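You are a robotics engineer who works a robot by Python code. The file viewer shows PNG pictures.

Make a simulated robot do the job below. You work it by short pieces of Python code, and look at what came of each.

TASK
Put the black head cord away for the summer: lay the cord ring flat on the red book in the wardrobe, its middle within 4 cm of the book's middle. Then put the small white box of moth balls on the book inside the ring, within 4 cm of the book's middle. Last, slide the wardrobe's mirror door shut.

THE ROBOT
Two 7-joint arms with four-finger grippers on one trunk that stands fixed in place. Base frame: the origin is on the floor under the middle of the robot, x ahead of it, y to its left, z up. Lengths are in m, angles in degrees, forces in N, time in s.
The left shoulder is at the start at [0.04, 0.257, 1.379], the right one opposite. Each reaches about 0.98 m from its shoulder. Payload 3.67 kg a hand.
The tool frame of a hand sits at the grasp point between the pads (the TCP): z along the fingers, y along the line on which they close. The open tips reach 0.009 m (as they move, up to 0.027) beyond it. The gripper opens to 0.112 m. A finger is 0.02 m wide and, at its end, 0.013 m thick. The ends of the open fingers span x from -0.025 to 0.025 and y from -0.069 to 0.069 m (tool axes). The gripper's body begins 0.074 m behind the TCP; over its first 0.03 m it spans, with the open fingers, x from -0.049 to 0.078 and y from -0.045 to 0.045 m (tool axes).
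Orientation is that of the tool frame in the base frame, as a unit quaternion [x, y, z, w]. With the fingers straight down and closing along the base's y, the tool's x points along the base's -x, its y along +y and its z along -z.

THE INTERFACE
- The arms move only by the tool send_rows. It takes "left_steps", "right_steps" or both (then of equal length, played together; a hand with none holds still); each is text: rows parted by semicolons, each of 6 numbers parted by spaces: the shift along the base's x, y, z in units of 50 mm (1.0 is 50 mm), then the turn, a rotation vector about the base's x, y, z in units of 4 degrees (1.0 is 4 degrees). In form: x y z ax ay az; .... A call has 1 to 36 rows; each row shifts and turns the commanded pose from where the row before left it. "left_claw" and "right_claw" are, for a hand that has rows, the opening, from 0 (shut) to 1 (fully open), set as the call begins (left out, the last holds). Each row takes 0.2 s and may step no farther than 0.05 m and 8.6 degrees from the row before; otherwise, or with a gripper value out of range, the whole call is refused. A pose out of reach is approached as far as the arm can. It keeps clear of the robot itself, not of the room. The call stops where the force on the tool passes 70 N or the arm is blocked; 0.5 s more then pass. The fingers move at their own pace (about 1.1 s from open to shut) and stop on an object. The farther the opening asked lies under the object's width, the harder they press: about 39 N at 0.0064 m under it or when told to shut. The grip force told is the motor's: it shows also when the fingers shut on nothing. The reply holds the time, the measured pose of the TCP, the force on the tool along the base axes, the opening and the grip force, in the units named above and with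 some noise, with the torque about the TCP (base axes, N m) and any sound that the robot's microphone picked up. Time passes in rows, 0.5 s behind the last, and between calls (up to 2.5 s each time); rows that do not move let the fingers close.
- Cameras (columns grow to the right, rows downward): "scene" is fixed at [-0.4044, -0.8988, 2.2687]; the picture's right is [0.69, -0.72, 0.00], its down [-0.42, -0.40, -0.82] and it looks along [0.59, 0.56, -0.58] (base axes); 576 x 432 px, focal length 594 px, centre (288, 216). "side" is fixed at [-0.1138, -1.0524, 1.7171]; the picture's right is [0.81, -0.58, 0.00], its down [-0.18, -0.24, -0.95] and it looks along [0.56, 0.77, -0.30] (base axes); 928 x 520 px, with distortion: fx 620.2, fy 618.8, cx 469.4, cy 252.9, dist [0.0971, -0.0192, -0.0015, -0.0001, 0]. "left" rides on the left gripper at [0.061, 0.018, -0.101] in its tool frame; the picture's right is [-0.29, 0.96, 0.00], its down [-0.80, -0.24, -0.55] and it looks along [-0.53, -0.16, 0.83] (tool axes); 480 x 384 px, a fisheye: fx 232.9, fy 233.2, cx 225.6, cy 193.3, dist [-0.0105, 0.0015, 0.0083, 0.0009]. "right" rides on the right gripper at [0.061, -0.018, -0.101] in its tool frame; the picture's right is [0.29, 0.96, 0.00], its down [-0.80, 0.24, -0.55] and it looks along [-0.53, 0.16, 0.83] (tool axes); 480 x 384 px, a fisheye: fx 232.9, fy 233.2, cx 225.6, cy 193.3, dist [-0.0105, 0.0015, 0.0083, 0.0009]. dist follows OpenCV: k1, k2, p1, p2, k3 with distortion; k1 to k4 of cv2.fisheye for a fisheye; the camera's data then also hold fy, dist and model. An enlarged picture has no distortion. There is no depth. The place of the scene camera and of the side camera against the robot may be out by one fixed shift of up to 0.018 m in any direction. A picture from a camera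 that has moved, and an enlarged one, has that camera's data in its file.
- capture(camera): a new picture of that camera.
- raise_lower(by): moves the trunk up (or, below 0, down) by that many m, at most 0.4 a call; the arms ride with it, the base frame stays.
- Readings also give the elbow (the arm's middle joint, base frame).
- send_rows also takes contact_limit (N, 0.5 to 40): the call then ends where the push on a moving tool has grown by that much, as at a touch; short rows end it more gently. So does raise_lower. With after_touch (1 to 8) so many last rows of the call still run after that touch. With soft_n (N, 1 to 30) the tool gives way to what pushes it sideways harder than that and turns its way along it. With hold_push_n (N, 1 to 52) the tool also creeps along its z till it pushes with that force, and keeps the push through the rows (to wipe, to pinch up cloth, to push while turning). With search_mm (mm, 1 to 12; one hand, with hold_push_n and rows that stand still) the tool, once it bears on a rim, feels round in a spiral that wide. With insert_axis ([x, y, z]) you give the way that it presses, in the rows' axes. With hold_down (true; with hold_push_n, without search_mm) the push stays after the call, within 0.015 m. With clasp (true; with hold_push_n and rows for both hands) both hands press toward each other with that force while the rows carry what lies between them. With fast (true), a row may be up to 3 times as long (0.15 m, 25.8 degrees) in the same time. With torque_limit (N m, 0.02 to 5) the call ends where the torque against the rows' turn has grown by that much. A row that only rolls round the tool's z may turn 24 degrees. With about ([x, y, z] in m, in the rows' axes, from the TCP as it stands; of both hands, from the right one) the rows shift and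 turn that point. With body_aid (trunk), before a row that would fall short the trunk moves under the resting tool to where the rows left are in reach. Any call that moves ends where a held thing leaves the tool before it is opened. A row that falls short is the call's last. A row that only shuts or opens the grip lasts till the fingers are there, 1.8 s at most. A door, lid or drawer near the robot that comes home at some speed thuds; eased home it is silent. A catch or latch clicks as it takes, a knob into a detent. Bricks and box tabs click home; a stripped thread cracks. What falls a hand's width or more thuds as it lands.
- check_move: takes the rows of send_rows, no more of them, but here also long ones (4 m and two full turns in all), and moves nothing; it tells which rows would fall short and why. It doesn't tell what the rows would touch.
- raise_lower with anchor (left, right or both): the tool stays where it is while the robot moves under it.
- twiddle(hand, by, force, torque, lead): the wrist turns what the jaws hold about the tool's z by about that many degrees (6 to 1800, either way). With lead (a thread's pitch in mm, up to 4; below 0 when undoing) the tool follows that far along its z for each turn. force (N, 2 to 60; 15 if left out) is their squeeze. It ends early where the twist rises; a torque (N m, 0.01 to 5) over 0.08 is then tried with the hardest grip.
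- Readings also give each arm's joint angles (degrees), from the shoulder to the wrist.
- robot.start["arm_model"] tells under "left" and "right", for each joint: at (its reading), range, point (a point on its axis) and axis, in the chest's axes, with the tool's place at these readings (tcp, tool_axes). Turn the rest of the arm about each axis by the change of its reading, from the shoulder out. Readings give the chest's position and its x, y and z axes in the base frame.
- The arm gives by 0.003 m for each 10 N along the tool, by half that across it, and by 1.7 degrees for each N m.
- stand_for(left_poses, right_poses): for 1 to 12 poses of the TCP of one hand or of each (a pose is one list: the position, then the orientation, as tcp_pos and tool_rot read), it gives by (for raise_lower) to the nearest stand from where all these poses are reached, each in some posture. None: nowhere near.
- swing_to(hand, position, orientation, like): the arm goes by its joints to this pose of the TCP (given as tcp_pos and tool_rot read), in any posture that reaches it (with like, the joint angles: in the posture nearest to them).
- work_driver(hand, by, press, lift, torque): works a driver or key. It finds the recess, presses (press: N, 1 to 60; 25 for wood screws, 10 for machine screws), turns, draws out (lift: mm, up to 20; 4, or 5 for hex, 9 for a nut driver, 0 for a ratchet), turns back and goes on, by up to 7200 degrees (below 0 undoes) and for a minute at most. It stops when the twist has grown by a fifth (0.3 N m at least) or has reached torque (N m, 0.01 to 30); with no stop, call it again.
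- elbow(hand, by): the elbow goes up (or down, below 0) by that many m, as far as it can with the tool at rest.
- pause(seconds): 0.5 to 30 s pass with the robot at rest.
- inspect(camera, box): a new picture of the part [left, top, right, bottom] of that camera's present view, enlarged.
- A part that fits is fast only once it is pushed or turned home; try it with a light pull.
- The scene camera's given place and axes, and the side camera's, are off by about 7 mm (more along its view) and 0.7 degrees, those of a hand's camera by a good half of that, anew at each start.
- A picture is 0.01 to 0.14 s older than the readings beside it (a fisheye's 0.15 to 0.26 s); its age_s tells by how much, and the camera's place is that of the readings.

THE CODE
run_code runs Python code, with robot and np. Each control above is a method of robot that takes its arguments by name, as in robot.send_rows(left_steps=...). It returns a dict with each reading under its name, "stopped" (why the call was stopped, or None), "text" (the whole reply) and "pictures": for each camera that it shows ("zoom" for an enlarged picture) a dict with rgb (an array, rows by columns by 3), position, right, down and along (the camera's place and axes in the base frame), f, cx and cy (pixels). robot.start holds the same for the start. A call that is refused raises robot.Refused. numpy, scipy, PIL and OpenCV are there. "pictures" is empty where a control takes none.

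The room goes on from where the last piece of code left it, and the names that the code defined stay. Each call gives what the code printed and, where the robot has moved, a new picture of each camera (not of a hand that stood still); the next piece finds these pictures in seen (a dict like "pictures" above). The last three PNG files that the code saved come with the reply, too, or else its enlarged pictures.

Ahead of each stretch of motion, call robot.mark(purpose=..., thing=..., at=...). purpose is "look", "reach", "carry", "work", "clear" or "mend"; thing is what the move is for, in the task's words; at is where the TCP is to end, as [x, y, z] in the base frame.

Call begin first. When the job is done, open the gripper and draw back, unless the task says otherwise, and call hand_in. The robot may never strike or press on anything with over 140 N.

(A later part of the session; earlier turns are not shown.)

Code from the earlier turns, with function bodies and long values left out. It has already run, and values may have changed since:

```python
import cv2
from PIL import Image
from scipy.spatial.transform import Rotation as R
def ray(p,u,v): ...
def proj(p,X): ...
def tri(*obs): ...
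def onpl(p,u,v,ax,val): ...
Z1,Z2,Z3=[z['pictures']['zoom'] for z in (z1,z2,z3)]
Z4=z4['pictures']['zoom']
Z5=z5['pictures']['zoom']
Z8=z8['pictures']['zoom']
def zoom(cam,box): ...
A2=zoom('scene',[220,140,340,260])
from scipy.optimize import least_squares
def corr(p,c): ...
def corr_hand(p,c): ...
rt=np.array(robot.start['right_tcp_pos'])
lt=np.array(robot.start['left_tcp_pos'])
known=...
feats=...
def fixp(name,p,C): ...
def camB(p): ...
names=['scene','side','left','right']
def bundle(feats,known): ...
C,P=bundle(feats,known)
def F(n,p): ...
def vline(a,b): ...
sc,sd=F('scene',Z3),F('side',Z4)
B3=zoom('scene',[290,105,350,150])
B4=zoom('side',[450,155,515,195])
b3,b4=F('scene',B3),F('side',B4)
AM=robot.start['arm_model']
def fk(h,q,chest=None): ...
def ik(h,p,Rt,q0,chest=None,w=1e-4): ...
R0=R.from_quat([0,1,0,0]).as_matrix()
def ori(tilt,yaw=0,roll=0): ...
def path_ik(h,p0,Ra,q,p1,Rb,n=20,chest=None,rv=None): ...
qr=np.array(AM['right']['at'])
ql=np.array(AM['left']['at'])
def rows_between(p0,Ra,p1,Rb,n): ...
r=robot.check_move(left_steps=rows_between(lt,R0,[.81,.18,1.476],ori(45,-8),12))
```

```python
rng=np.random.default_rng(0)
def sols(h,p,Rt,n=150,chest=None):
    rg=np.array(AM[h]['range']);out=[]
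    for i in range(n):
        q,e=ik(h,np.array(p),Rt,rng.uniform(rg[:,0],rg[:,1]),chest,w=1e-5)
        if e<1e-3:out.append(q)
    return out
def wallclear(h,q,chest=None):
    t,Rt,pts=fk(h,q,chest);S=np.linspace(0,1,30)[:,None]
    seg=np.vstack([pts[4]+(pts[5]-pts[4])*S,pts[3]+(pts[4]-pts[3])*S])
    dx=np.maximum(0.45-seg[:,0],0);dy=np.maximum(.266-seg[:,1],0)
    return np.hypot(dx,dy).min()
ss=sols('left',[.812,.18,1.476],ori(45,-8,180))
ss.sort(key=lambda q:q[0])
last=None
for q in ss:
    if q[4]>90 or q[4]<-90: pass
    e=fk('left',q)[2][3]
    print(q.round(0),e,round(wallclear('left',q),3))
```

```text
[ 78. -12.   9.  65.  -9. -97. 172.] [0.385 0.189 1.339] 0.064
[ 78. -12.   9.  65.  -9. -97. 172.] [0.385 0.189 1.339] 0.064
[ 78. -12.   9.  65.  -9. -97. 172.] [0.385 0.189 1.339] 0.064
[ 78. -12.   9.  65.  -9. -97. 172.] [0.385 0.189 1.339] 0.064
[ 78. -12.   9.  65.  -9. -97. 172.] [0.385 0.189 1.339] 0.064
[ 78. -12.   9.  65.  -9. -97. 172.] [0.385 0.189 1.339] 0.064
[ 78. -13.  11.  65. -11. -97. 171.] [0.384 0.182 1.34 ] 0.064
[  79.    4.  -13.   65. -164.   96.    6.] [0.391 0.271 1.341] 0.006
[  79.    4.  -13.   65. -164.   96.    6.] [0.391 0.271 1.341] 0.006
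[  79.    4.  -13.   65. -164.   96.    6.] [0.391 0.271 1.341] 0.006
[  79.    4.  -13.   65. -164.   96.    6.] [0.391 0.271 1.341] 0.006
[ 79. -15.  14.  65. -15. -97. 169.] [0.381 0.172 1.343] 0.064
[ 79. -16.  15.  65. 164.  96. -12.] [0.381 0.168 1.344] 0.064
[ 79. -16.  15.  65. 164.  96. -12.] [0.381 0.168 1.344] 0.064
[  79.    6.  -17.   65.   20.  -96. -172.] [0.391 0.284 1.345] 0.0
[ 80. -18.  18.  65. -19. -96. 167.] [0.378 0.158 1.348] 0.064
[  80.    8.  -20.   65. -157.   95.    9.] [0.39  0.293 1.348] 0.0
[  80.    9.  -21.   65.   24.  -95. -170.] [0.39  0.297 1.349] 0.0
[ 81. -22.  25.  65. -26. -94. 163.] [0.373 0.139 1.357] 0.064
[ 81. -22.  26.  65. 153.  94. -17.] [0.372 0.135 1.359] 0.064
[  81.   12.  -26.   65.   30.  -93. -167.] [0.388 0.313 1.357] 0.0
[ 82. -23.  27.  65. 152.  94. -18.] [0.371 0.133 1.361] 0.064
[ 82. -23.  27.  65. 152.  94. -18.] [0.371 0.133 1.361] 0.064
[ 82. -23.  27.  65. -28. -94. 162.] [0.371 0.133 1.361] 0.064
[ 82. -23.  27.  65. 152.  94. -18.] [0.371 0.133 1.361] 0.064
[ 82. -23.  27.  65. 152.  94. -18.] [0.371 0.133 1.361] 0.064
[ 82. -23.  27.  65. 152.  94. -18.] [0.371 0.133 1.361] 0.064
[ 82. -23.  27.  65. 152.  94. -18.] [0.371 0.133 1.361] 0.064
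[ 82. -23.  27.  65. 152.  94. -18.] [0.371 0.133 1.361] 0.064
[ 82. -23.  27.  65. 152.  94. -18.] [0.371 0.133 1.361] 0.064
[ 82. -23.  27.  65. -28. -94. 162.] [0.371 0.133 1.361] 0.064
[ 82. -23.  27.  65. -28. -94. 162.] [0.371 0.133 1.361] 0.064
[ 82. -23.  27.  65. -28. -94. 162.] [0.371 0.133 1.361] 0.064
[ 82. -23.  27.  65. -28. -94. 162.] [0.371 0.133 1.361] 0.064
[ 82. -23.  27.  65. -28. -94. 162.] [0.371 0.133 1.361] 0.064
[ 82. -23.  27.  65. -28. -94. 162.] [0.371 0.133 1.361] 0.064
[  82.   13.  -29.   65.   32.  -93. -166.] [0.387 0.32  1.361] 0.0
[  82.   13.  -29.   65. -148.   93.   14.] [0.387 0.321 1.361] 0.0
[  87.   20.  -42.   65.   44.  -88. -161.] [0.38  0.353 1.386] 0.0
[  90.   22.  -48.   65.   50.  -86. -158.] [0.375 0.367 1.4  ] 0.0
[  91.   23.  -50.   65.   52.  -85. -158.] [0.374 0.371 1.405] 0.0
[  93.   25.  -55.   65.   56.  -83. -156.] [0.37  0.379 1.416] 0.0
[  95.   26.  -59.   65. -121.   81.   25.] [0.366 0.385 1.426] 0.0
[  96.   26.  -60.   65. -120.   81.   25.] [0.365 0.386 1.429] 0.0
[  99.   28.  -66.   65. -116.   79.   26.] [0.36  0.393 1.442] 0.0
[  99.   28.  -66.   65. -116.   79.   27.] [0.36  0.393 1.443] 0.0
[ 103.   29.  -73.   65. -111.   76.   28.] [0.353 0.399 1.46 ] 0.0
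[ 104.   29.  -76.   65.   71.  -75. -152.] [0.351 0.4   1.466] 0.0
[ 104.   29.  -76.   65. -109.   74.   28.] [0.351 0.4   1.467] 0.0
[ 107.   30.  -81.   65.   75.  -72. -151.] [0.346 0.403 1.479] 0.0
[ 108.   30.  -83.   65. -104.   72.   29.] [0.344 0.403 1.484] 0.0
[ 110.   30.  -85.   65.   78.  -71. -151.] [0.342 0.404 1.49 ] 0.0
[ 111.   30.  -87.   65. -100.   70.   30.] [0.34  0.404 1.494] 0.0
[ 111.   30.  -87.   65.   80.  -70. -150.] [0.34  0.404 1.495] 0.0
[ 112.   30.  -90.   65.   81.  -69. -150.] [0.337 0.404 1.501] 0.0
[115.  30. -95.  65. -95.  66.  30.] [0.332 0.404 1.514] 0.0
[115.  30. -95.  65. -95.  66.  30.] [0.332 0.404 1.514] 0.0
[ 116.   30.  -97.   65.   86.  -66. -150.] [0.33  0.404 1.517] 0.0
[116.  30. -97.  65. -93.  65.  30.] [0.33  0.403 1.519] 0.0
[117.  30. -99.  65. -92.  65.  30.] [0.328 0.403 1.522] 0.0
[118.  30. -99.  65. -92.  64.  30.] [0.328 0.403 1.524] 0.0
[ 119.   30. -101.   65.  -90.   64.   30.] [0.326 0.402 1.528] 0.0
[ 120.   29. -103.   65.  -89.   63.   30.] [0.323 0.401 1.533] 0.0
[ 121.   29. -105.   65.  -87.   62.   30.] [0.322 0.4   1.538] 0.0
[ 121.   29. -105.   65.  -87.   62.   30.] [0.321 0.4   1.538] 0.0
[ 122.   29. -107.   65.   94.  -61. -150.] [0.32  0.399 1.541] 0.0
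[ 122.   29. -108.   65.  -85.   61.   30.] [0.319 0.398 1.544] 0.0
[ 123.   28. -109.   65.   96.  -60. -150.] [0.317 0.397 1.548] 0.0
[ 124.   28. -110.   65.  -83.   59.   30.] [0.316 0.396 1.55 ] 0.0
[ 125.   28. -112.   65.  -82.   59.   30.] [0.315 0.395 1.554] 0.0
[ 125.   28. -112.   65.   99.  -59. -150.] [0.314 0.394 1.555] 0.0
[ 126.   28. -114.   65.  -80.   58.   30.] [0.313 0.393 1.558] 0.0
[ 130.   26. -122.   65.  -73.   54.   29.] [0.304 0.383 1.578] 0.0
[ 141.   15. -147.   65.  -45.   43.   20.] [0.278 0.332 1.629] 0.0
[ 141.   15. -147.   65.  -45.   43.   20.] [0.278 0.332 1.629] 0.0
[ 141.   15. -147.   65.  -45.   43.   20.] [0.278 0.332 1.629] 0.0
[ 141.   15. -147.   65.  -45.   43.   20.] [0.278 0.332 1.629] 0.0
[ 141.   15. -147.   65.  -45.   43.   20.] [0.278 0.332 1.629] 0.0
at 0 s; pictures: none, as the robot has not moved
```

```python
def quat(Rm):return R.from_matrix(Rm).as_quat().tolist()
def prof(n,a=0.2,e0=True,e1=True):
    t=(np.arange(n)+.5)/n;v=np.ones(n)
    if e0:v=np.minimum(v,np.sin(np.minimum(t/a,1)*np.pi/2))
    if e1:v=np.minimum(v,np.sin(np.minimum((1-t)/a,1)*np.pi/2))
    return np.r_[0,np.cumsum(v)/v.sum()]
from scipy.interpolate import PchipInterpolator
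def traj(W,n,a=0.2,e0=True,e1=True,kw=0.0045):
    W=np.array(W,float)  # x y z tilt yaw roll
    d=np.sqrt((np.diff(W[:,:3],axis=0)**2).sum(1)+(kw**2)*(np.diff(W[:,3:],axis=0)**2).sum(1))
    s=np.r_[0,np.cumsum(d)]/d.sum()
    return PchipInterpolator(s,W)(prof(n,a,e0,e1)) if len(W)>2 else W[0]+prof(n,a,e0,e1)[:,None]*(W[1]-W[0])
def torows(T):
    out=[];mx=[0,0]
    for a,b in zip(T[:-1],T[1:]):
        d=b[:3]-a[:3];rv=np.degrees(R.from_matrix(ori(*b[3:])@ori(*a[3:]).T).as_rotvec())
        mx=[max(mx[0],np.linalg.norm(d)),max(mx[1],np.linalg.norm(rv))]
        out.append(' '.join('%.4f'%x for x in np.r_[d/.05,rv/4]))
    return ';'.join(out),mx
def simik(T,q,h='right',chest=None,every=4):
    for i,w in enumerate(T):
        q,e=ik(h,w[:3],ori(*w[3:]),q,chest)
        if i%every==0 or i==len(T)-1:
            pts=fk(h,q,chest)[2];print(i,w,'q',q.round(0),'e',round(e,4),'elb',pts[3],'wr',pts[5])
    return q
cur=np.r_[rt,0,0,0]
look=[.62,-.29,1.56,50,0,180]
T=traj([cur,look],28,a=.15);rows,mx=torows(T);print(mx)
q=simik(T,qr);print(robot.check_move(right_steps=rows)['text'])
Wall=[cur,[.46,-.23,1.6,25,0,90],look,[.735,-.29,1.476,45,0,180],[.70,-.15,1.53,45,10,180],[.676,.027,1.502,45,20,180],[.66,.03,1.58,55,35,180],[.77,.10,1.54,62,59.5,180],[.812,.176,1.475,62,59.5,180]]
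q=simik(np.array(Wall[2:]),q,every=1)
print(robot.check_move(right_steps=torows(np.array(Wall))[0])['text'])
for th in(50,55,60,65):
    print(th,robot.stand_for(right_poses=[[.812,.176,1.475]+quat(ori(th,59.5,180))])['text'],robot.stand_for(left_poses=[[.812,.176,1.475]+quat(ori(th,59.5,180))])['text'])
for q4 in(2,10,20,30):
    qq=q.copy();qq[3]=q4;pts=fk('right',qq)[2];print(q4,np.linalg.norm(pts[5]-pts[1]))
```

```text
[np.float64(0.013697427866691867), np.float64(7.479164114936009)]
0 [ 0.308 -0.172  1.635  0.     0.     0.   ] q [  -4.  143.   57.   96.  -24.  113. -128.] e 0.0 elb [ 0.077 -0.445  1.675] wr [ 0.308 -0.172  1.857]
4 [ 0.339 -0.184  1.628  4.982  0.    17.934] q [  -1.  144.   51.   96.  -28.  108. -116.] e 0.0 elb [ 0.067 -0.444  1.678] wr [ 0.32  -0.184  1.849]
8 [ 0.389 -0.203  1.616 12.989  0.    46.76 ] q [  3. 145.  43.  98. -33.  98. -94.] e 0.0 elb [ 0.051 -0.438  1.682] wr [ 0.339 -0.203  1.832]
12 [ 0.439 -0.222  1.604 20.996  0.    75.587] q [  4. 147.  36.  99. -36.  87. -70.] e 0.0 elb [ 0.043 -0.434  1.685] wr [ 0.36  -0.222  1.811]
16 [  0.489  -0.241   1.592  29.004   0.    104.413] q [  4. 147.  31. 101. -42.  76. -43.] e 0.0 elb [ 0.046 -0.436  1.684] wr [ 0.381 -0.241  1.785]
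20 [  0.539  -0.259   1.58   37.011   0.    133.24 ] q [  3. 147.  27. 102. -47.  64. -14.] e 0.0 elb [ 0.054 -0.437  1.683] wr [ 0.406 -0.259  1.756]
24 [  0.589  -0.278   1.568  45.018   0.    162.066] q [  1. 147.  23. 102. -53.  53.  16.] e 0.0 elb [ 0.067 -0.438  1.681] wr [ 0.432 -0.278  1.724]
28 [  0.62  -0.29   1.56  50.     0.   180.  ] q [ -2. 147.  21. 102. -58.  45.  35.] e 0.0 elb [ 0.079 -0.439  1.679] wr [ 0.45  -0.29   1.702]
every row is in reach
0 [  0.62  -0.29   1.56  50.     0.   180.  ] q [ -2. 147.  21. 102. -58.  45.  35.] e 0.0 elb [ 0.079 -0.439  1.679] wr [ 0.45  -0.29   1.702]
1 [  0.735  -0.29    1.476  45.      0.    180.   ] q [-27. 147.  32.  86. -65.  46.  34.] e 0.0 elb [ 0.204 -0.434  1.637] wr [ 0.578 -0.29   1.633]
2 [  0.7   -0.15   1.53  45.    10.   180.  ] q [-36. 147.  59.  85. -74.  59.  38.] e 0.0 elb [ 0.238 -0.425  1.618] wr [ 0.546 -0.177  1.687]
3 [  0.676   0.027   1.502  45.     20.    180.   ] q [-62. 147.  90.  95. -97.  61.  47.] e 0.0467 elb [ 0.316 -0.421  1.527] wr [ 0.505 -0.083  1.629]
4 [  0.66   0.03   1.58  55.    35.   180.  ] q [-56. 147.  90.  91. -87.  54.  31.] e 0.0247 elb [ 0.3   -0.421  1.553] wr [ 0.5   -0.1    1.687]
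5 [  0.77   0.1    1.54  62.    59.5  180.  ] q [-66. 147.  85.  84. -63.  26. -10.] e 0.0928 elb [ 0.327 -0.421  1.504] wr [ 0.594 -0.134  1.585]
6 [  0.812   0.176   1.475  62.     59.5   180.   ] q [-66. 147.  77.  89. -68.  15.  -4.] e 0.1628 elb [ 0.328 -0.422  1.5  ] wr [ 0.588 -0.117  1.52 ]
right hand would fall short: row 5, 6, 7, 8 (row 5: joint 2 at its end (1 is at the shoulder); short by 0.12 m and 7.0 degrees; another posture of the arm reaches the last pose; with body_aid the robot looks for a place from which the rows are in reach)
50 by: None by: None
55 by: None by: None
60 by: None by: None
65 by: None by: None
2 0.7519826022254436
10 0.7537674069178072
20 0.7508557897708494
30 0.7422531308367788
at 0 s; pictures: scene, side
```

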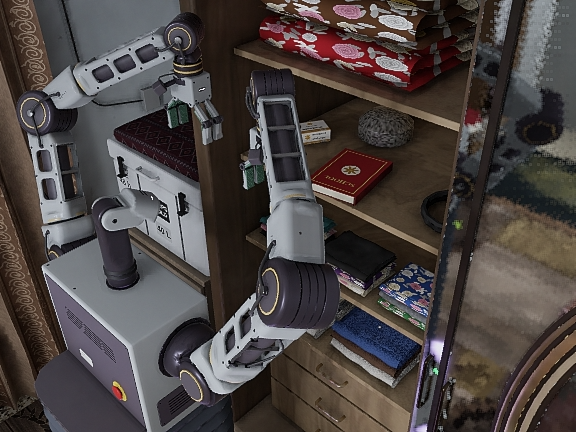

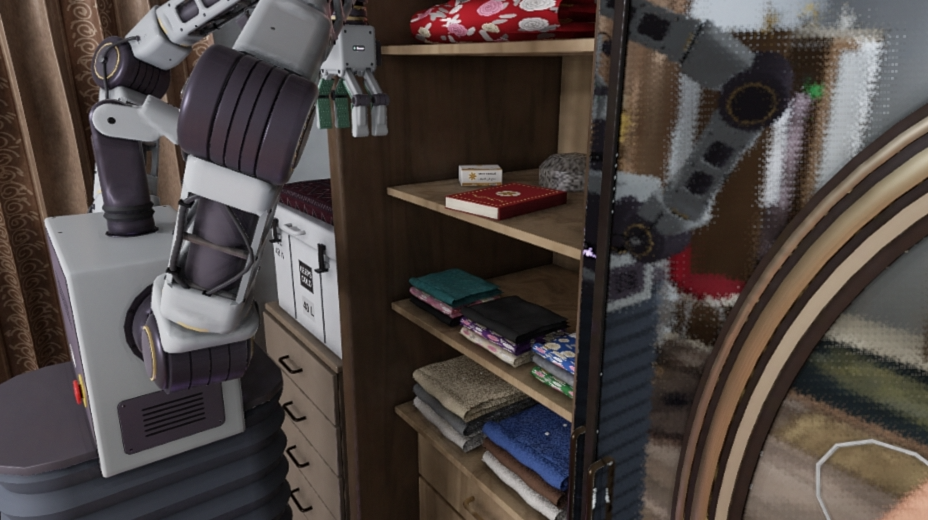

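```python
bc=np.array([.7066,-.0578,1.462])
for uv in [(224,130),(384,130),(305,165)]:print('hat',onpl(F('scene',Z1),*uv,2,1.436))
def ringpose(c,psi,z,th,roll,r=0.09):
    return [c[0]-r*np.sin(np.radians(psi)),c[1]+r*np.cos(np.radians(psi)),z,th,psi,roll]
for roll in(0,180):
  for th in(40,45,50):
    for psi in(45,55,65,75):
        W=[cur,[.46,-.23,1.6,25,0,roll/2],[.62,-.29,1.56,50,0,roll],ringpose([.735,-.38],5,1.476,th,roll),ringpose([.72,-.25],30,1.52,th,roll),ringpose(bc,psi,1.522,th,roll),ringpose(bc,psi,1.502,th,roll)]
        q=qr.copy();em=0
        for a,b in zip(W[:-1],W[1:]):
            for s in np.linspace(0,1,5)[1:]:
                w=np.array(a)*(1-s)+np.array(b)*s
                q,e=ik('right',w[:3],ori(*w[3:]),q);em=max(em,e)
        print(roll,th,psi,q.round(0),round(em,4),fk('right',q)[2][5],robot.check_move(right_steps=torows(np.array(W))[0])['text'][:110])
```

```text
hat [0.926 0.088 1.436]
hat [ 1.042 -0.038  1.436]
hat [ 0.921 -0.022  1.436]
0 40 45 [ -60.  147.   90.   88.  -75.   64. -165.] 0.0197 [ 0.532 -0.111  1.661] right hand would fall short: row 5, 6 (row 5: joint 2 at its end (1 is at the shoulder); short by 0.05 m and 4
0 40 55 [ -66.  147.   98.   87.  -75.   71. -172.] 0.0174 [ 0.536 -0.12   1.667] right hand would fall short: row 5, 6 (row 5: joint 1, 2, 7 at its end (1 is at the shoulder); short by 0.052 
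0 40 65 [ -66.  145.   99.   91.  -75.   71. -172.] 0.047 [ 0.521 -0.128  1.666] right hand would fall short: row 5, 6 (row 5: joint 1, 7 at its end (1 is at the shoulder); short by 0.103 m a
0 40 75 [ -66.  142.   99.   94.  -74.   70. -172.] 0.0803 [ 0.507 -0.138  1.663] right hand would fall short: row 5, 6 (row 5: joint 1, 7 at its end (1 is at the shoulder); short by 0.113 m a
0 45 45 [ -60.  147.   90.   89.  -77.   62. -164.] 0.0075 [ 0.53  -0.108  1.656] right hand would fall short: row 5, 6 (row 5: joint 2 at its end (1 is at the shoulder); short by 0.021 m and 
0 45 55 [ -66.  145.   97.   90.  -75.   65. -172.] 0.0127 [ 0.532 -0.128  1.657] right hand would fall short: row 5, 6 (row 5: joint 1, 7 at its end (1 is at the shoulder); short by 0.043 m a
0 45 65 [ -66.  142.   98.   94.  -75.   64. -172.] 0.0451 [ 0.516 -0.139  1.653] right hand would fall short: row 5, 6 (row 5: joint 1, 7 at its end (1 is at the shoulder); short by 0.093 m a
0 45 75 [ -66.  139.   98.   97.  -75.   64. -172.] 0.0788 [ 0.502 -0.149  1.651] right hand would fall short: row 5, 6 (row 5: joint 1, 7 at its end (1 is at the shoulder); short by 0.11 m an
0 50 45 [ -50.  146.   75.   92.  -68.   49. -165.] 0.0 [ 0.523 -0.114  1.644] every row is in reach
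0 50 55 [ -66.  142.   96.   93.  -76.   59. -172.] 0.0106 [ 0.526 -0.139  1.643] right hand would fall short: row 5, 6 (row 5: joint 1, 7 at its end (1 is at the shoulder); short by 0.032 m a
0 50 65 [ -66.  139.   96.   97.  -75.   58. -172.] 0.0434 [ 0.51  -0.15   1.639] right hand would fall short: row 5, 6 (row 5: joint 1, 7 at its end (1 is at the shoulder); short by 0.093 m a
0 50 75 [ -66.  137.   97.  100.  -75.   58. -172.] 0.0775 [ 0.497 -0.16   1.637] right hand would fall short: row 5, 6 (row 5: joint 1, 7 at its end (1 is at the shoulder); short by 0.107 m a
180 40 45 [-60. 147.  90.  88. -75.  64.  15.] 0.0197 [ 0.532 -0.111  1.661] right hand would fall short: row 5, 6 (row 5: joint 2 at its end (1 is at the shoulder); short by 0.051 m and 
180 40 55 [-60. 147.  90.  85. -66.  67.   1.] 0.0087 [ 0.548 -0.127  1.669] right hand would fall short: row 5, 6 (row 5: joint 2 at its end (1 is at the shoulder); short by 0.027 m and 
180 40 65 [-60. 146.  89.  82. -58.  70. -13.] 0.0019 [ 0.565 -0.149  1.672] right hand would fall short: row 5 (row 5: joint 2 at its end (1 is at the shoulder); short by 0.007 m and 2.0
180 40 75 [-58. 146.  85.  79. -48.  72. -28.] 0.0001 [ 0.583 -0.172  1.672] every row is in reach
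180 45 45 [-60. 147.  90.  89. -77.  62.  16.] 0.0075 [ 0.53  -0.108  1.656] right hand would fall short: row 5, 6 (row 5: joint 2 at its end (1 is at the shoulder); short by 0.022 m and 
180 45 55 [-51. 146.  76.  88. -56.  55.  -3.] 0.0 [ 0.543 -0.134  1.659] every row is in reach
180 45 65 [-46. 146.  68.  85. -39.  56. -22.] 0.0 [ 0.559 -0.162  1.659] every row is in reach
180 45 75 [-47. 146.  67.  82. -30.  61. -37.] 0.0 [ 0.579 -0.186  1.659] every row is in reach
180 50 45 [-50. 146.  75.  92. -68.  49.  15.] 0.0 [ 0.523 -0.114  1.644] every row is in reach
180 50 55 [-41. 146.  63.  91. -44.  44.  -9.] 0.0 [ 0.536 -0.145  1.644] every row is in reach
180 50 65 [-44. 144.  65.  89. -35.  49. -25.] 0.0 [ 0.553 -0.174  1.644] every row is in reach
180 50 75 [-49. 142.  69.  85. -30.  57. -38.] 0.0 [ 0.576 -0.198  1.644] every row is in reach
at 0 s; pictures: scene, side
```

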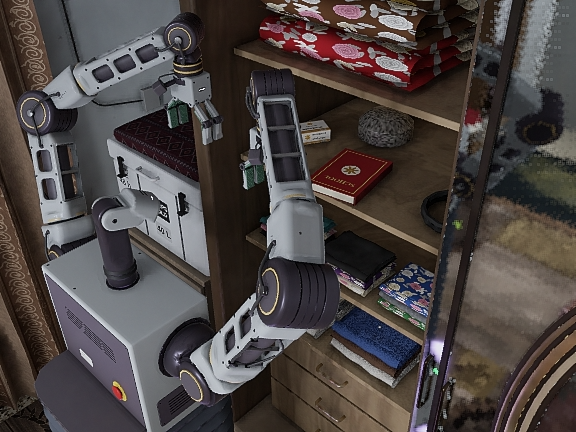

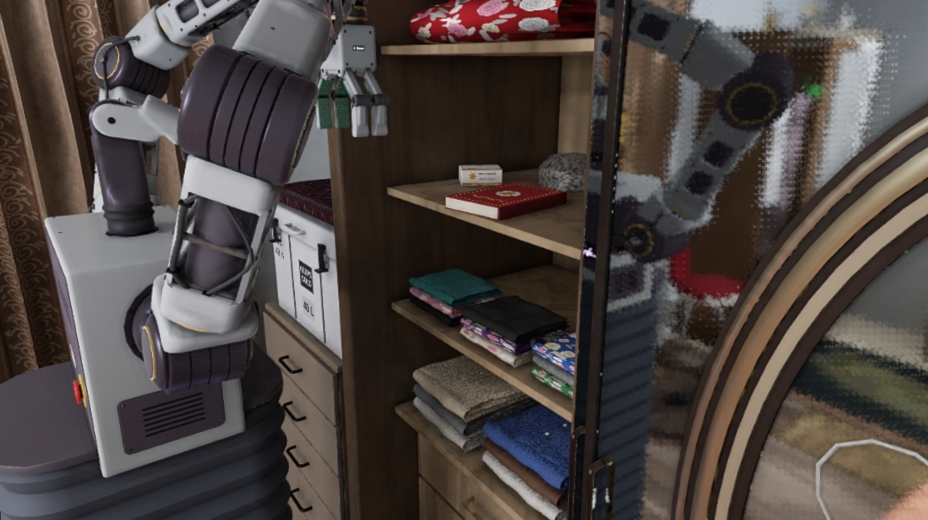

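```python
def show(r,h):
    print({k:r[k] for k in r if k.startswith(h) or k in('stopped','clock','chest position','sound','sounds')})
    extra=[l for l in r['text'].split('\n') if not l.startswith(('left_','right_','clock','chest','trunk'))]
    print(extra)
look=np.array([.625,-.29,1.555,47,0,180])
T=traj([cur,look],28,a=.15);rows,mx=torows(T);print(mx,robot.check_move(right_steps=rows)['text'])
robot.mark(purpose='reach',thing='black head cord',at=look[:3].tolist())
r=robot.send_rows(right_steps=rows,right_claw=0.6);show(r,'right');cur=look.copy()
print(quat(ori(*cur[3:])))
```

```text
[np.float64(0.013925312930063832), np.float64(7.447956141392787)] every row is in reach
{'stopped': None, 'clock': 6.8, 'right_tcp_pos': [0.6223, -0.2885, 1.5564], 'right_tool_rot': [0.917, 0.002, 0.398, -0.001], 'right_wrist_force': [-0.8, -0.3, -0.3], 'right_ft_torque': [0.02, 0.01, 0.0], 'right_finger_gap': 0.0673, 'right_grasp_force': 0.1, 'right_joint angles': [-11.2, 135.3, 37.1, 100.9, -70.9, 58.6, 40.3], 'right_elbow': [0.1189, -0.4896, 1.6326], "right joints allow a turn about the tool's z of": [130.0, -210.0], 'chest position': [0.0045, -0.0015, 1.3825]}
["right joints allow a turn about the tool's z of: [130.0, -210.0]"]
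[0.917060074385124, 5.61537342360788e-17, 0.3987490689252462, 2.4416338546114503e-17]
at 7 s; pictures: scene, right, side
```

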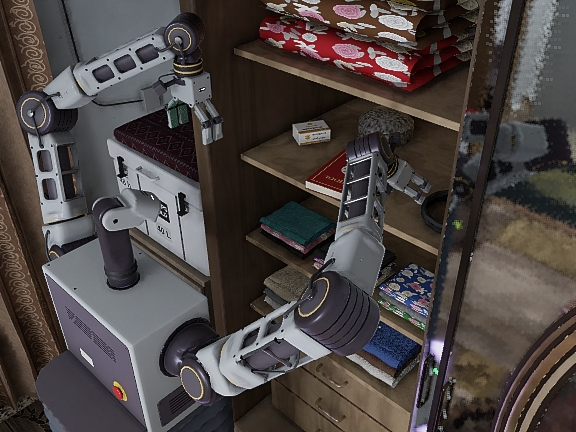

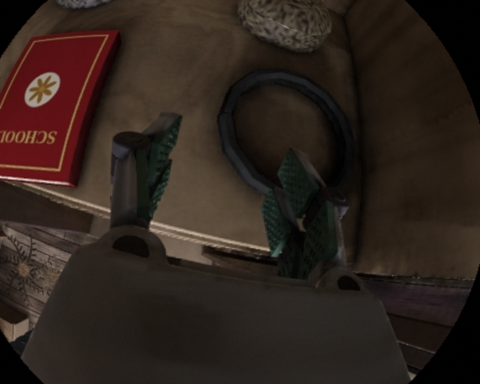

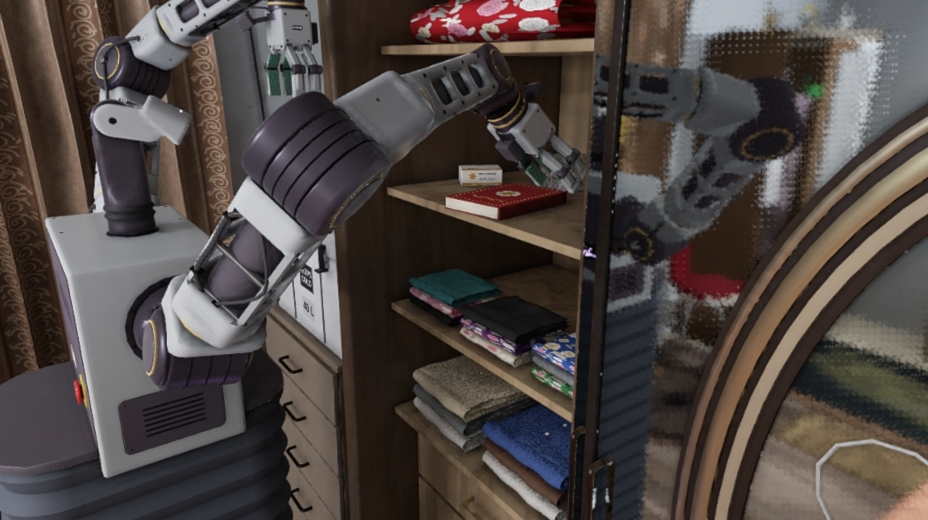

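```python
R1=robot.capture(camera='right')['pictures']['right']
D1=zoom('right',[200,55,370,215]);D1['B']=camB(R1)
D2=zoom('right',[0,15,140,200]);D2['B']=camB(R1)
D3=zoom('side',[430,30,610,210])
def save(p,name,gain=1.0,pts=None,scale=1):
    im=np.clip((p['rgb']/255.)**(1/gain)*255,0,255).astype(np.uint8)
    im=cv2.resize(im,None,fx=scale,fy=scale,interpolation=cv2.INTER_CUBIC)
    if pts is not None:
        for u,v in pts: cv2.circle(im,(int(round(u*scale)),int(round(v*scale))),2,(0,255,0),-1)
    Image.fromarray(im).save(name)
save(D1,'d1.png',1.8,scale=2);save(D2,'d2.png',1.3,scale=2);save(D3,'d3.png',1.3)
```

```text
at 7 s; pictures: d1.png, d2.png, d3.png
```

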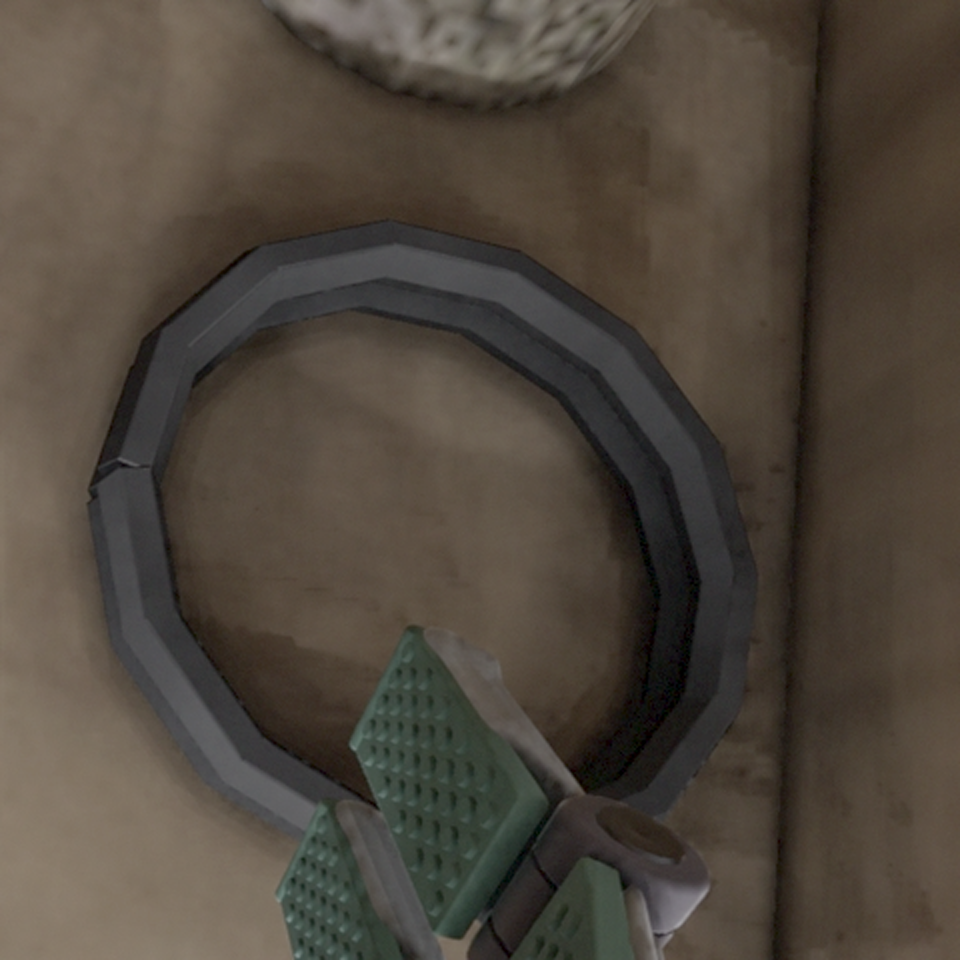

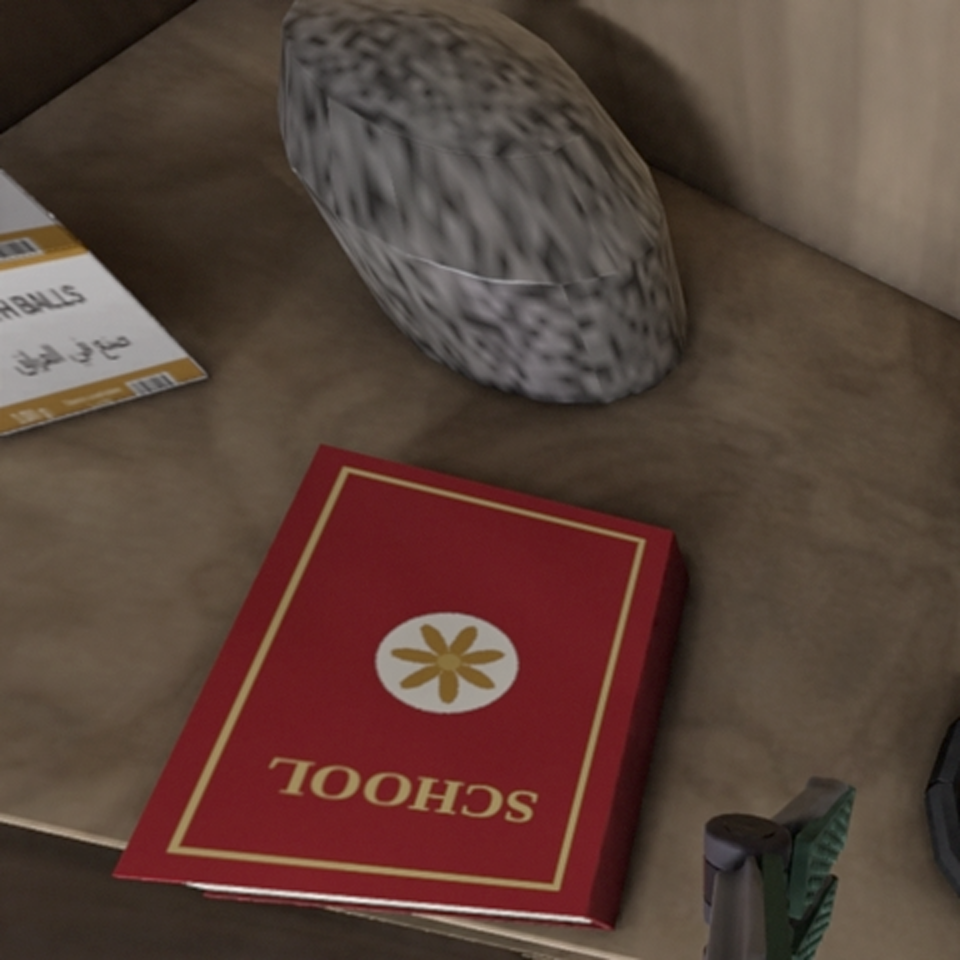

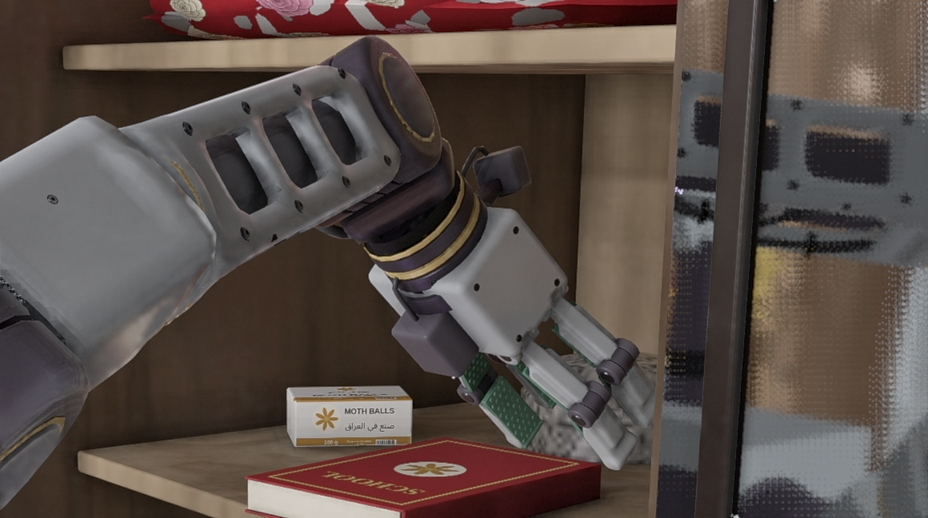

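```python
feats['bk_fl'].append(('right',D2,322/2,444/2));feats['bk_fr'].append(('right',D2,674/2,532/2));feats['bk_nr'].append(('right',D2,590/2,920/2))
feats['bk_nl'].append(('right',D2,113/2,876/2));feats['logo'].append(('right',D2,448/2,663/2));feats['bk_nrb'].append(('right',D2,613/2,930/2))
feats['bx_frb'].append(('right',D2,207/2,377/2))
feats['seam']=[('right',D1,121/2,461/2),('scene',Z5,226,158)]
C,P=bundle(feats,known)
for n in names:print(n,C[n][:3].round(4),np.degrees(C[n][3:]).round(2))
for k in P:print(k,P[k])
def circ(X):
    A=np.c_[2*X[:,:2],np.ones(len(X))];s=np.linalg.lstsq(A,(X[:,:2]**2).sum(1),rcond=None)[0]
    c=s[:2];return c,np.linalg.norm(X[:,:2]-c,axis=1)
d1=F('right',D1)
for z in(1.455,1.46,1.465):
    top=np.array([onpl(d1,u/2,v/2,2,z) for u,v in [(121,461),(190,348),(280,268),(398,244),(518,274),(628,350),(700,458),(733,578),(244,762),(145,615)]])
    print(z,circ(top))
print(top)
inn=np.array([onpl(d1,u/2,v/2,2,1.441) for u,v in [(258,330),(356,308),(462,331),(558,396),(627,492),(655,595),(640,710)]]);print(circ(inn))
out=np.array([onpl(d1,u/2,v/2,2,1.458) for u,v in [(88,497),(145,340),(255,247),(391,220),(520,250),(634,328),(722,448),(758,580),(110,645),(205,785)]]);print(circ(out))
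print('divider',onpl(d1,410,10,2,1.436),onpl(d1,387,470,2,1.436))
Z5b=zoom('scene',[415,185,455,235]);save(Z5b,'z5.png',2.0,scale=2)
sm=F('scene',Z5b);c_,r_=circ(top)
ang=np.radians(np.arange(0,360,10))
for z in (1.436,):
    print(proj(sm,[[.738,-.28,1.46],[.738,-.28,1.436]]))
```

```text
cost 8.438073712236708 max 1.3836365800091683
scene [-0.001  0.     0.017] [ 0.66  0.38 -0.09]
side [0.005 0.003 0.013] [ 0.19 -0.12 -0.23]
left [-0.001  0.002 -0.002] [-0.2  -0.11 -0.  ]
right [-0.002  0.    -0.002] [-0.07  0.04 -0.18]
bk_fl [0.802 0.033 1.461]
bk_fr [ 0.826 -0.116  1.462]
bk_nr [ 0.614 -0.152  1.461]
bk_nrb [ 0.614 -0.15   1.437]
bk_nl [ 0.59  -0.002  1.462]
logo [ 0.712 -0.057  1.461]
bx_frt [0.842 0.124 1.475]
bx_frb [0.843 0.126 1.436]
bx_brt [0.873 0.181 1.475]
up_t [0.602 0.264 1.756]
up_b [0.602 0.265 1.738]
mid_t [0.601 0.266 1.436]
low_t [0.602 0.269 1.135]
ball [ 0.723 -0.192  0.95 ]
seam [ 0.73  -0.285  1.464]
1.455 (array([ 0.744, -0.376]), array([0.091, 0.085, 0.088, 0.089, 0.09 , 0.091, 0.088, 0.087, 0.089, 0.09 ]))
1.46 (array([ 0.741, -0.374]), array([0.089, 0.083, 0.085, 0.087, 0.088, 0.088, 0.086, 0.085, 0.087, 0.088]))
1.465 (array([ 0.737, -0.371]), array([0.087, 0.081, 0.083, 0.085, 0.086, 0.086, 0.084, 0.083, 0.085, 0.085]))
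[[ 0.729 -0.285  1.465]
 [ 0.765 -0.295  1.465]
 [ 0.797 -0.313  1.465]
 [ 0.818 -0.344  1.465]
 [ 0.823 -0.38   1.465]
 [ 0.811 -0.415  1.465]
 [ 0.785 -0.44   1.465]
 [ 0.751 -0.453  1.465]
 [ 0.664 -0.328  1.465]
 [ 0.692 -0.298  1.465]]
(array([ 0.743, -0.371]), array([0.078, 0.079, 0.079, 0.079, 0.078, 0.078, 0.079]))
(array([ 0.74 , -0.374]), array([0.097, 0.095, 0.095, 0.097, 0.099, 0.098, 0.097, 0.095, 0.098, 0.098]))
divider [ 1.016 -0.502  1.436] [ 0.665 -0.499  1.436]
[[215.929 105.987]
 [206.073 174.113]]
at 7 s; pictures: z5.png
```

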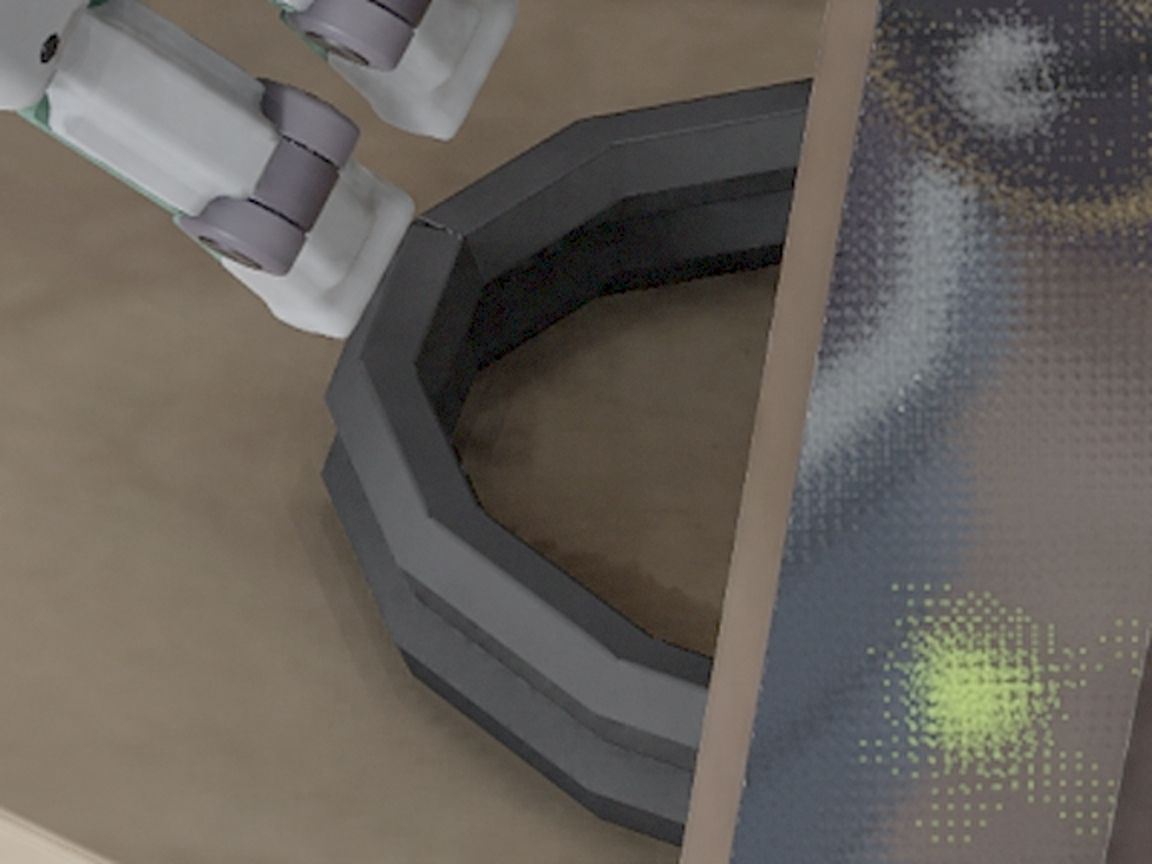

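```python
q=np.array(r['right_joint angles']);t_,R_,pts=fk('right',q,r['chest position'])
print(t_,pts[5],proj(F('side',D3),pts[5]),D3['f']/np.linalg.norm(pts[5]-D3['position']))
rc=np.array([.740,-.372])
g=np.array(ringpose(rc,15,1.476,47,180,r=.086));print(g)
pre=g+[-.018,-.003,.042,0,-1,0]
T=traj([cur,pre,g],11,a=.3);rows,mx=torows(T);print(mx,robot.check_move(right_steps=rows)['text'])
simik(T,q,every=3)
robot.mark(purpose='reach',thing='black head cord',at=g[:3].tolist())
r=robot.send_rows(right_steps=rows,right_claw=0.5);show(r,'right');cur=g.copy()
```

```text
[ 0.619 -0.289  1.555] [ 0.456 -0.289  1.706] [[338.047 131.364]] 1900.939735541064
[  0.718  -0.289   1.476  47.     15.    180.   ]
[np.float64(0.016678275399001703), np.float64(2.961335991639416)] every row is in reach
0 [  0.625  -0.29    1.555  47.      0.    180.   ] q [-12. 136.  37. 100. -71.  58.  40.] e 0.0 elb [ 0.122 -0.488  1.633] wr [ 0.463 -0.29   1.706]
3 [  0.653  -0.291   1.55   47.      6.113 180.   ] q [-18. 135.  40.  95. -68.  56.  30.] e 0.0 elb [ 0.144 -0.491  1.623] wr [ 0.492 -0.309  1.702]
6 [  0.689  -0.292   1.529  47.     12.824 180.   ] q [-25. 134.  43.  90. -64.  53.  19.] e 0.0 elb [ 0.173 -0.492  1.607] wr [ 0.531 -0.328  1.68 ]
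9 [  0.713  -0.29    1.493  47.     14.854 180.   ] q [-30. 135.  43.  88. -65.  48.  17.] e 0.0 elb [ 0.191 -0.491  1.596] wr [ 0.556 -0.332  1.644]
11 [  0.718  -0.289   1.476  47.     15.    180.   ] q [-31. 135.  42.  89. -65.  47.  17.] e 0.0 elb [ 0.196 -0.492  1.592] wr [ 0.561 -0.331  1.627]
{'stopped': None, 'clock': 9.3, 'right_tcp_pos': [0.7161, -0.2897, 1.478], 'right_tool_rot': [0.91, 0.122, 0.394, -0.053], 'right_wrist_force': [0.1, 0.8, 0.9], 'right_ft_torque': [-0.01, -0.02, 0.01], 'right_finger_gap': 0.0561, 'right_grasp_force': 0.0, 'right_joint angles': [-29.9, 133.9, 41.9, 90.6, -66.1, 46.7, 18.0], 'right_elbow': [0.1921, -0.4954, 1.5949], "right joints allow a turn about the tool's z of": [160.0, -190.0], 'chest position': [0.005, -0.0005, 1.3828]}
["right joints allow a turn about the tool's z of: [160.0, -190.0]"]
at 9 s; pictures: scene, right, side
```

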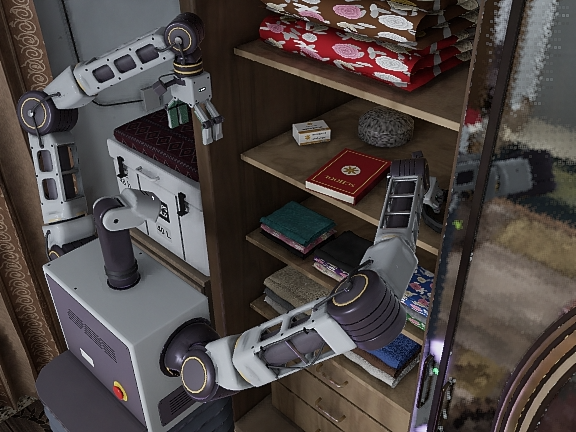

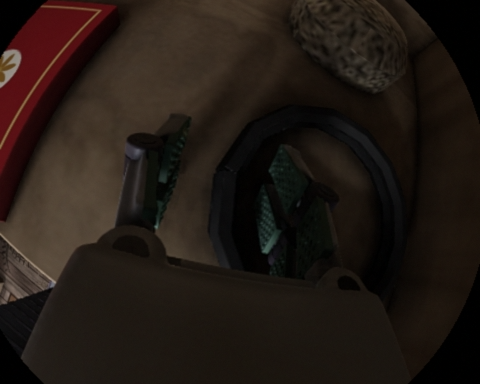

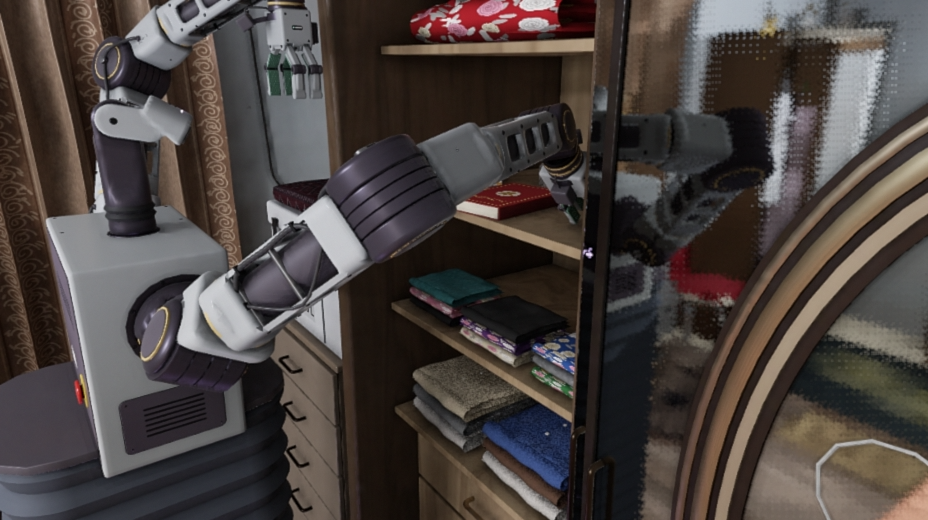

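```python
c_=robot.capture(camera='right');R2=c_['pictures']['right'];print(c_['text'])
E1=zoom('side',[535,170,605,240]);
Rt=ori(*cur[3:]);tp=np.array(r['right_tcp_pos'])
pts=[tp+Rt@[x,-.028,e] for x in(-.025,-.005) for e in(.009,.018,.027)]
print(np.array(pts))
save(E1,'e1.png',1.8,pts=proj(F('side',E1),pts))
save(R2,'r2.png',1.8,scale=2,pts=proj(F('right',R2),[[rc[0]+.087*np.cos(a),rc[1]+.087*np.sin(a),1.464] for a in ang]))
```

```text
taken
[[ 0.699 -0.265  1.454]
 [ 0.705 -0.264  1.447]
 [ 0.711 -0.262  1.441]
 [ 0.712 -0.262  1.468]
 [ 0.718 -0.26   1.462]
 [ 0.725 -0.258  1.456]]
at 9 s; pictures: e1.png, r2.png
```

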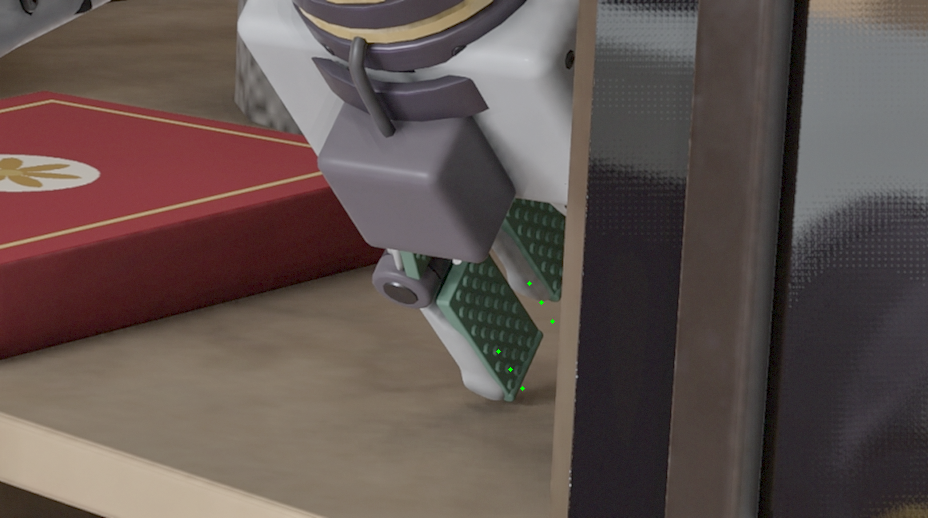

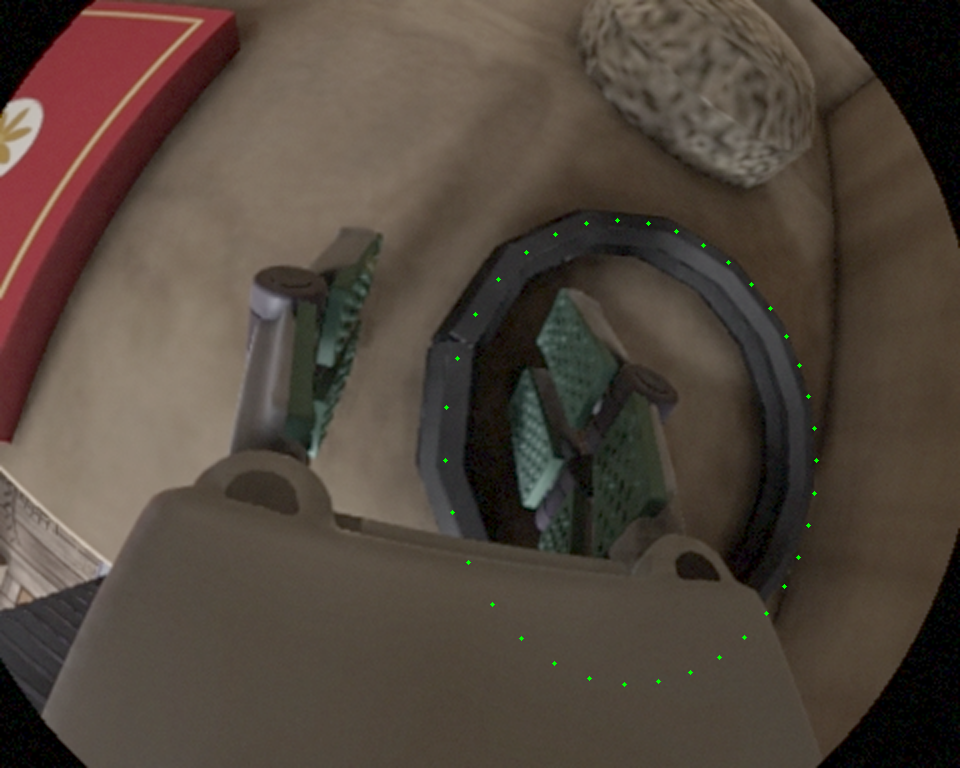

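```python
robot.mark(purpose='reach',thing='black head cord',at=cur[:3].tolist())
r=robot.send_rows(right_steps='0 0 0 0 0 0',right_claw=0.0);show(r,'right')
```

```text
{'stopped': None, 'clock': 10.0, 'right_tcp_pos': [0.7151, -0.2893, 1.4771], 'right_tool_rot': [0.91, 0.121, 0.393, -0.053], 'right_wrist_force': [1.1, 0.6, 1.3], 'right_mean force': [0.37, -0.31, 0.55], 'right_ft_torque': [-0.05, 0.03, 0.0], 'right_finger_gap': 0.0184, 'right_grasp_force': 39.1, 'right_joint angles': [-29.9, 133.9, 41.9, 90.6, -66.0, 46.8, 17.8], 'right_elbow': [0.1921, -0.4954, 1.5949], "right joints allow a turn about the tool's z of": [160.0, -190.0], 'chest position': [0.0049, -0.0006, 1.3829]}
["right joints allow a turn about the tool's z of: [160.0, -190.0]"]
at 10 s; pictures: scene, right, side
```

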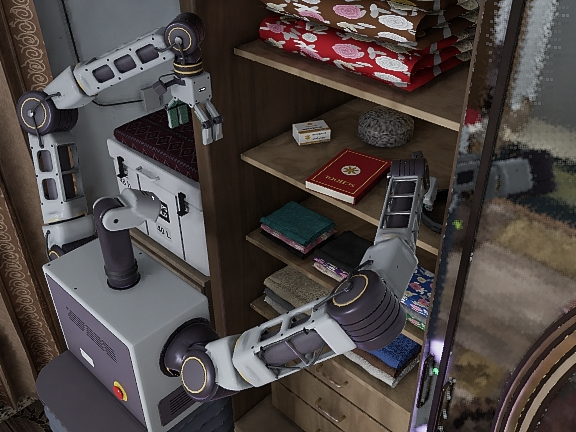

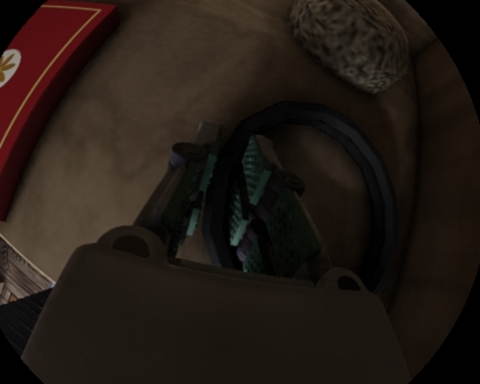

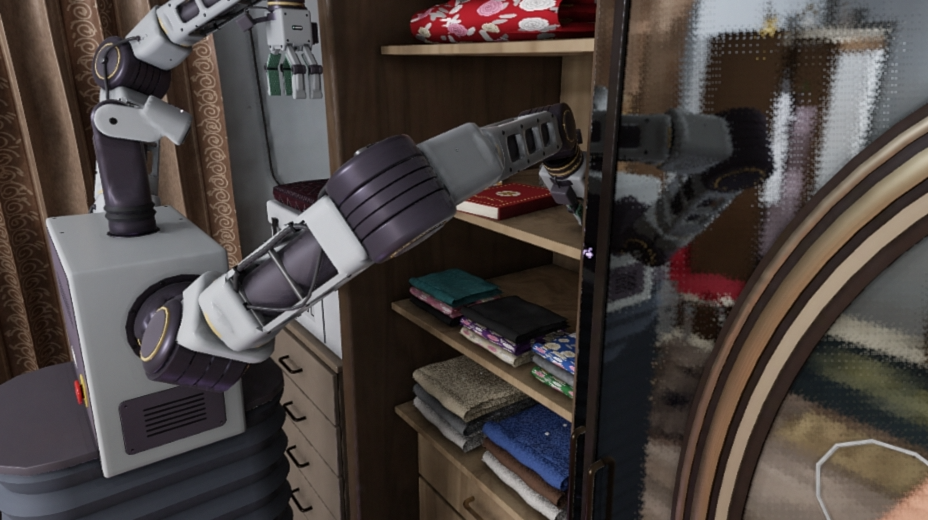

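```python
bc=np.mean([P[k] for k in('bk_fl','bk_fr','bk_nr','bk_nl')],0);print(bc)
w1=np.array(ringpose([.733,-.36],16.5,1.505,47,180,r=.086));w2=np.array(ringpose([.722,-.27],29,1.527,47,180,r=.086))
T=traj([cur,w1,w2],9,a=.35);rows,mx=torows(T);print(mx,robot.check_move(right_steps=rows)['text'])
robot.mark(purpose='carry',thing='black head cord',at=w2[:3].tolist())
r=robot.send_rows(right_steps=rows);show(r,'right');cur=w2.copy()
R3=robot.capture(camera='right')['pictures']['right']
E2=zoom('side',[470,130,610,240]);E3=zoom('scene',[330,130,470,250])
```

```text
[ 0.708 -0.059  1.461]
[np.float64(0.019084054408888256), np.float64(2.8066026284996513)] every row is in reach
{'stopped': None, 'clock': 12.2, 'right_tcp_pos': [0.6789, -0.1924, 1.5269], 'right_tool_rot': [0.888, 0.231, 0.385, -0.099], 'right_wrist_force': [0.3, -0.3, -1.4], 'right_ft_torque': [0.04, 0.06, 0.0], 'right_finger_gap': 0.013, 'right_grasp_force': 39.1, 'right_joint angles': [-29.8, 137.2, 50.0, 90.9, -56.1, 50.3, 8.0], 'right_elbow': [0.1938, -0.4776, 1.608], "right joints allow a turn about the tool's z of": [170.0, -180.0], 'chest position': [0.005, -0.0001, 1.3828]}
["right joints allow a turn about the tool's z of: [170.0, -180.0]"]
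at 12 s; pictures: scene, right, side, 075_zoom.png, 076_zoom.png
```

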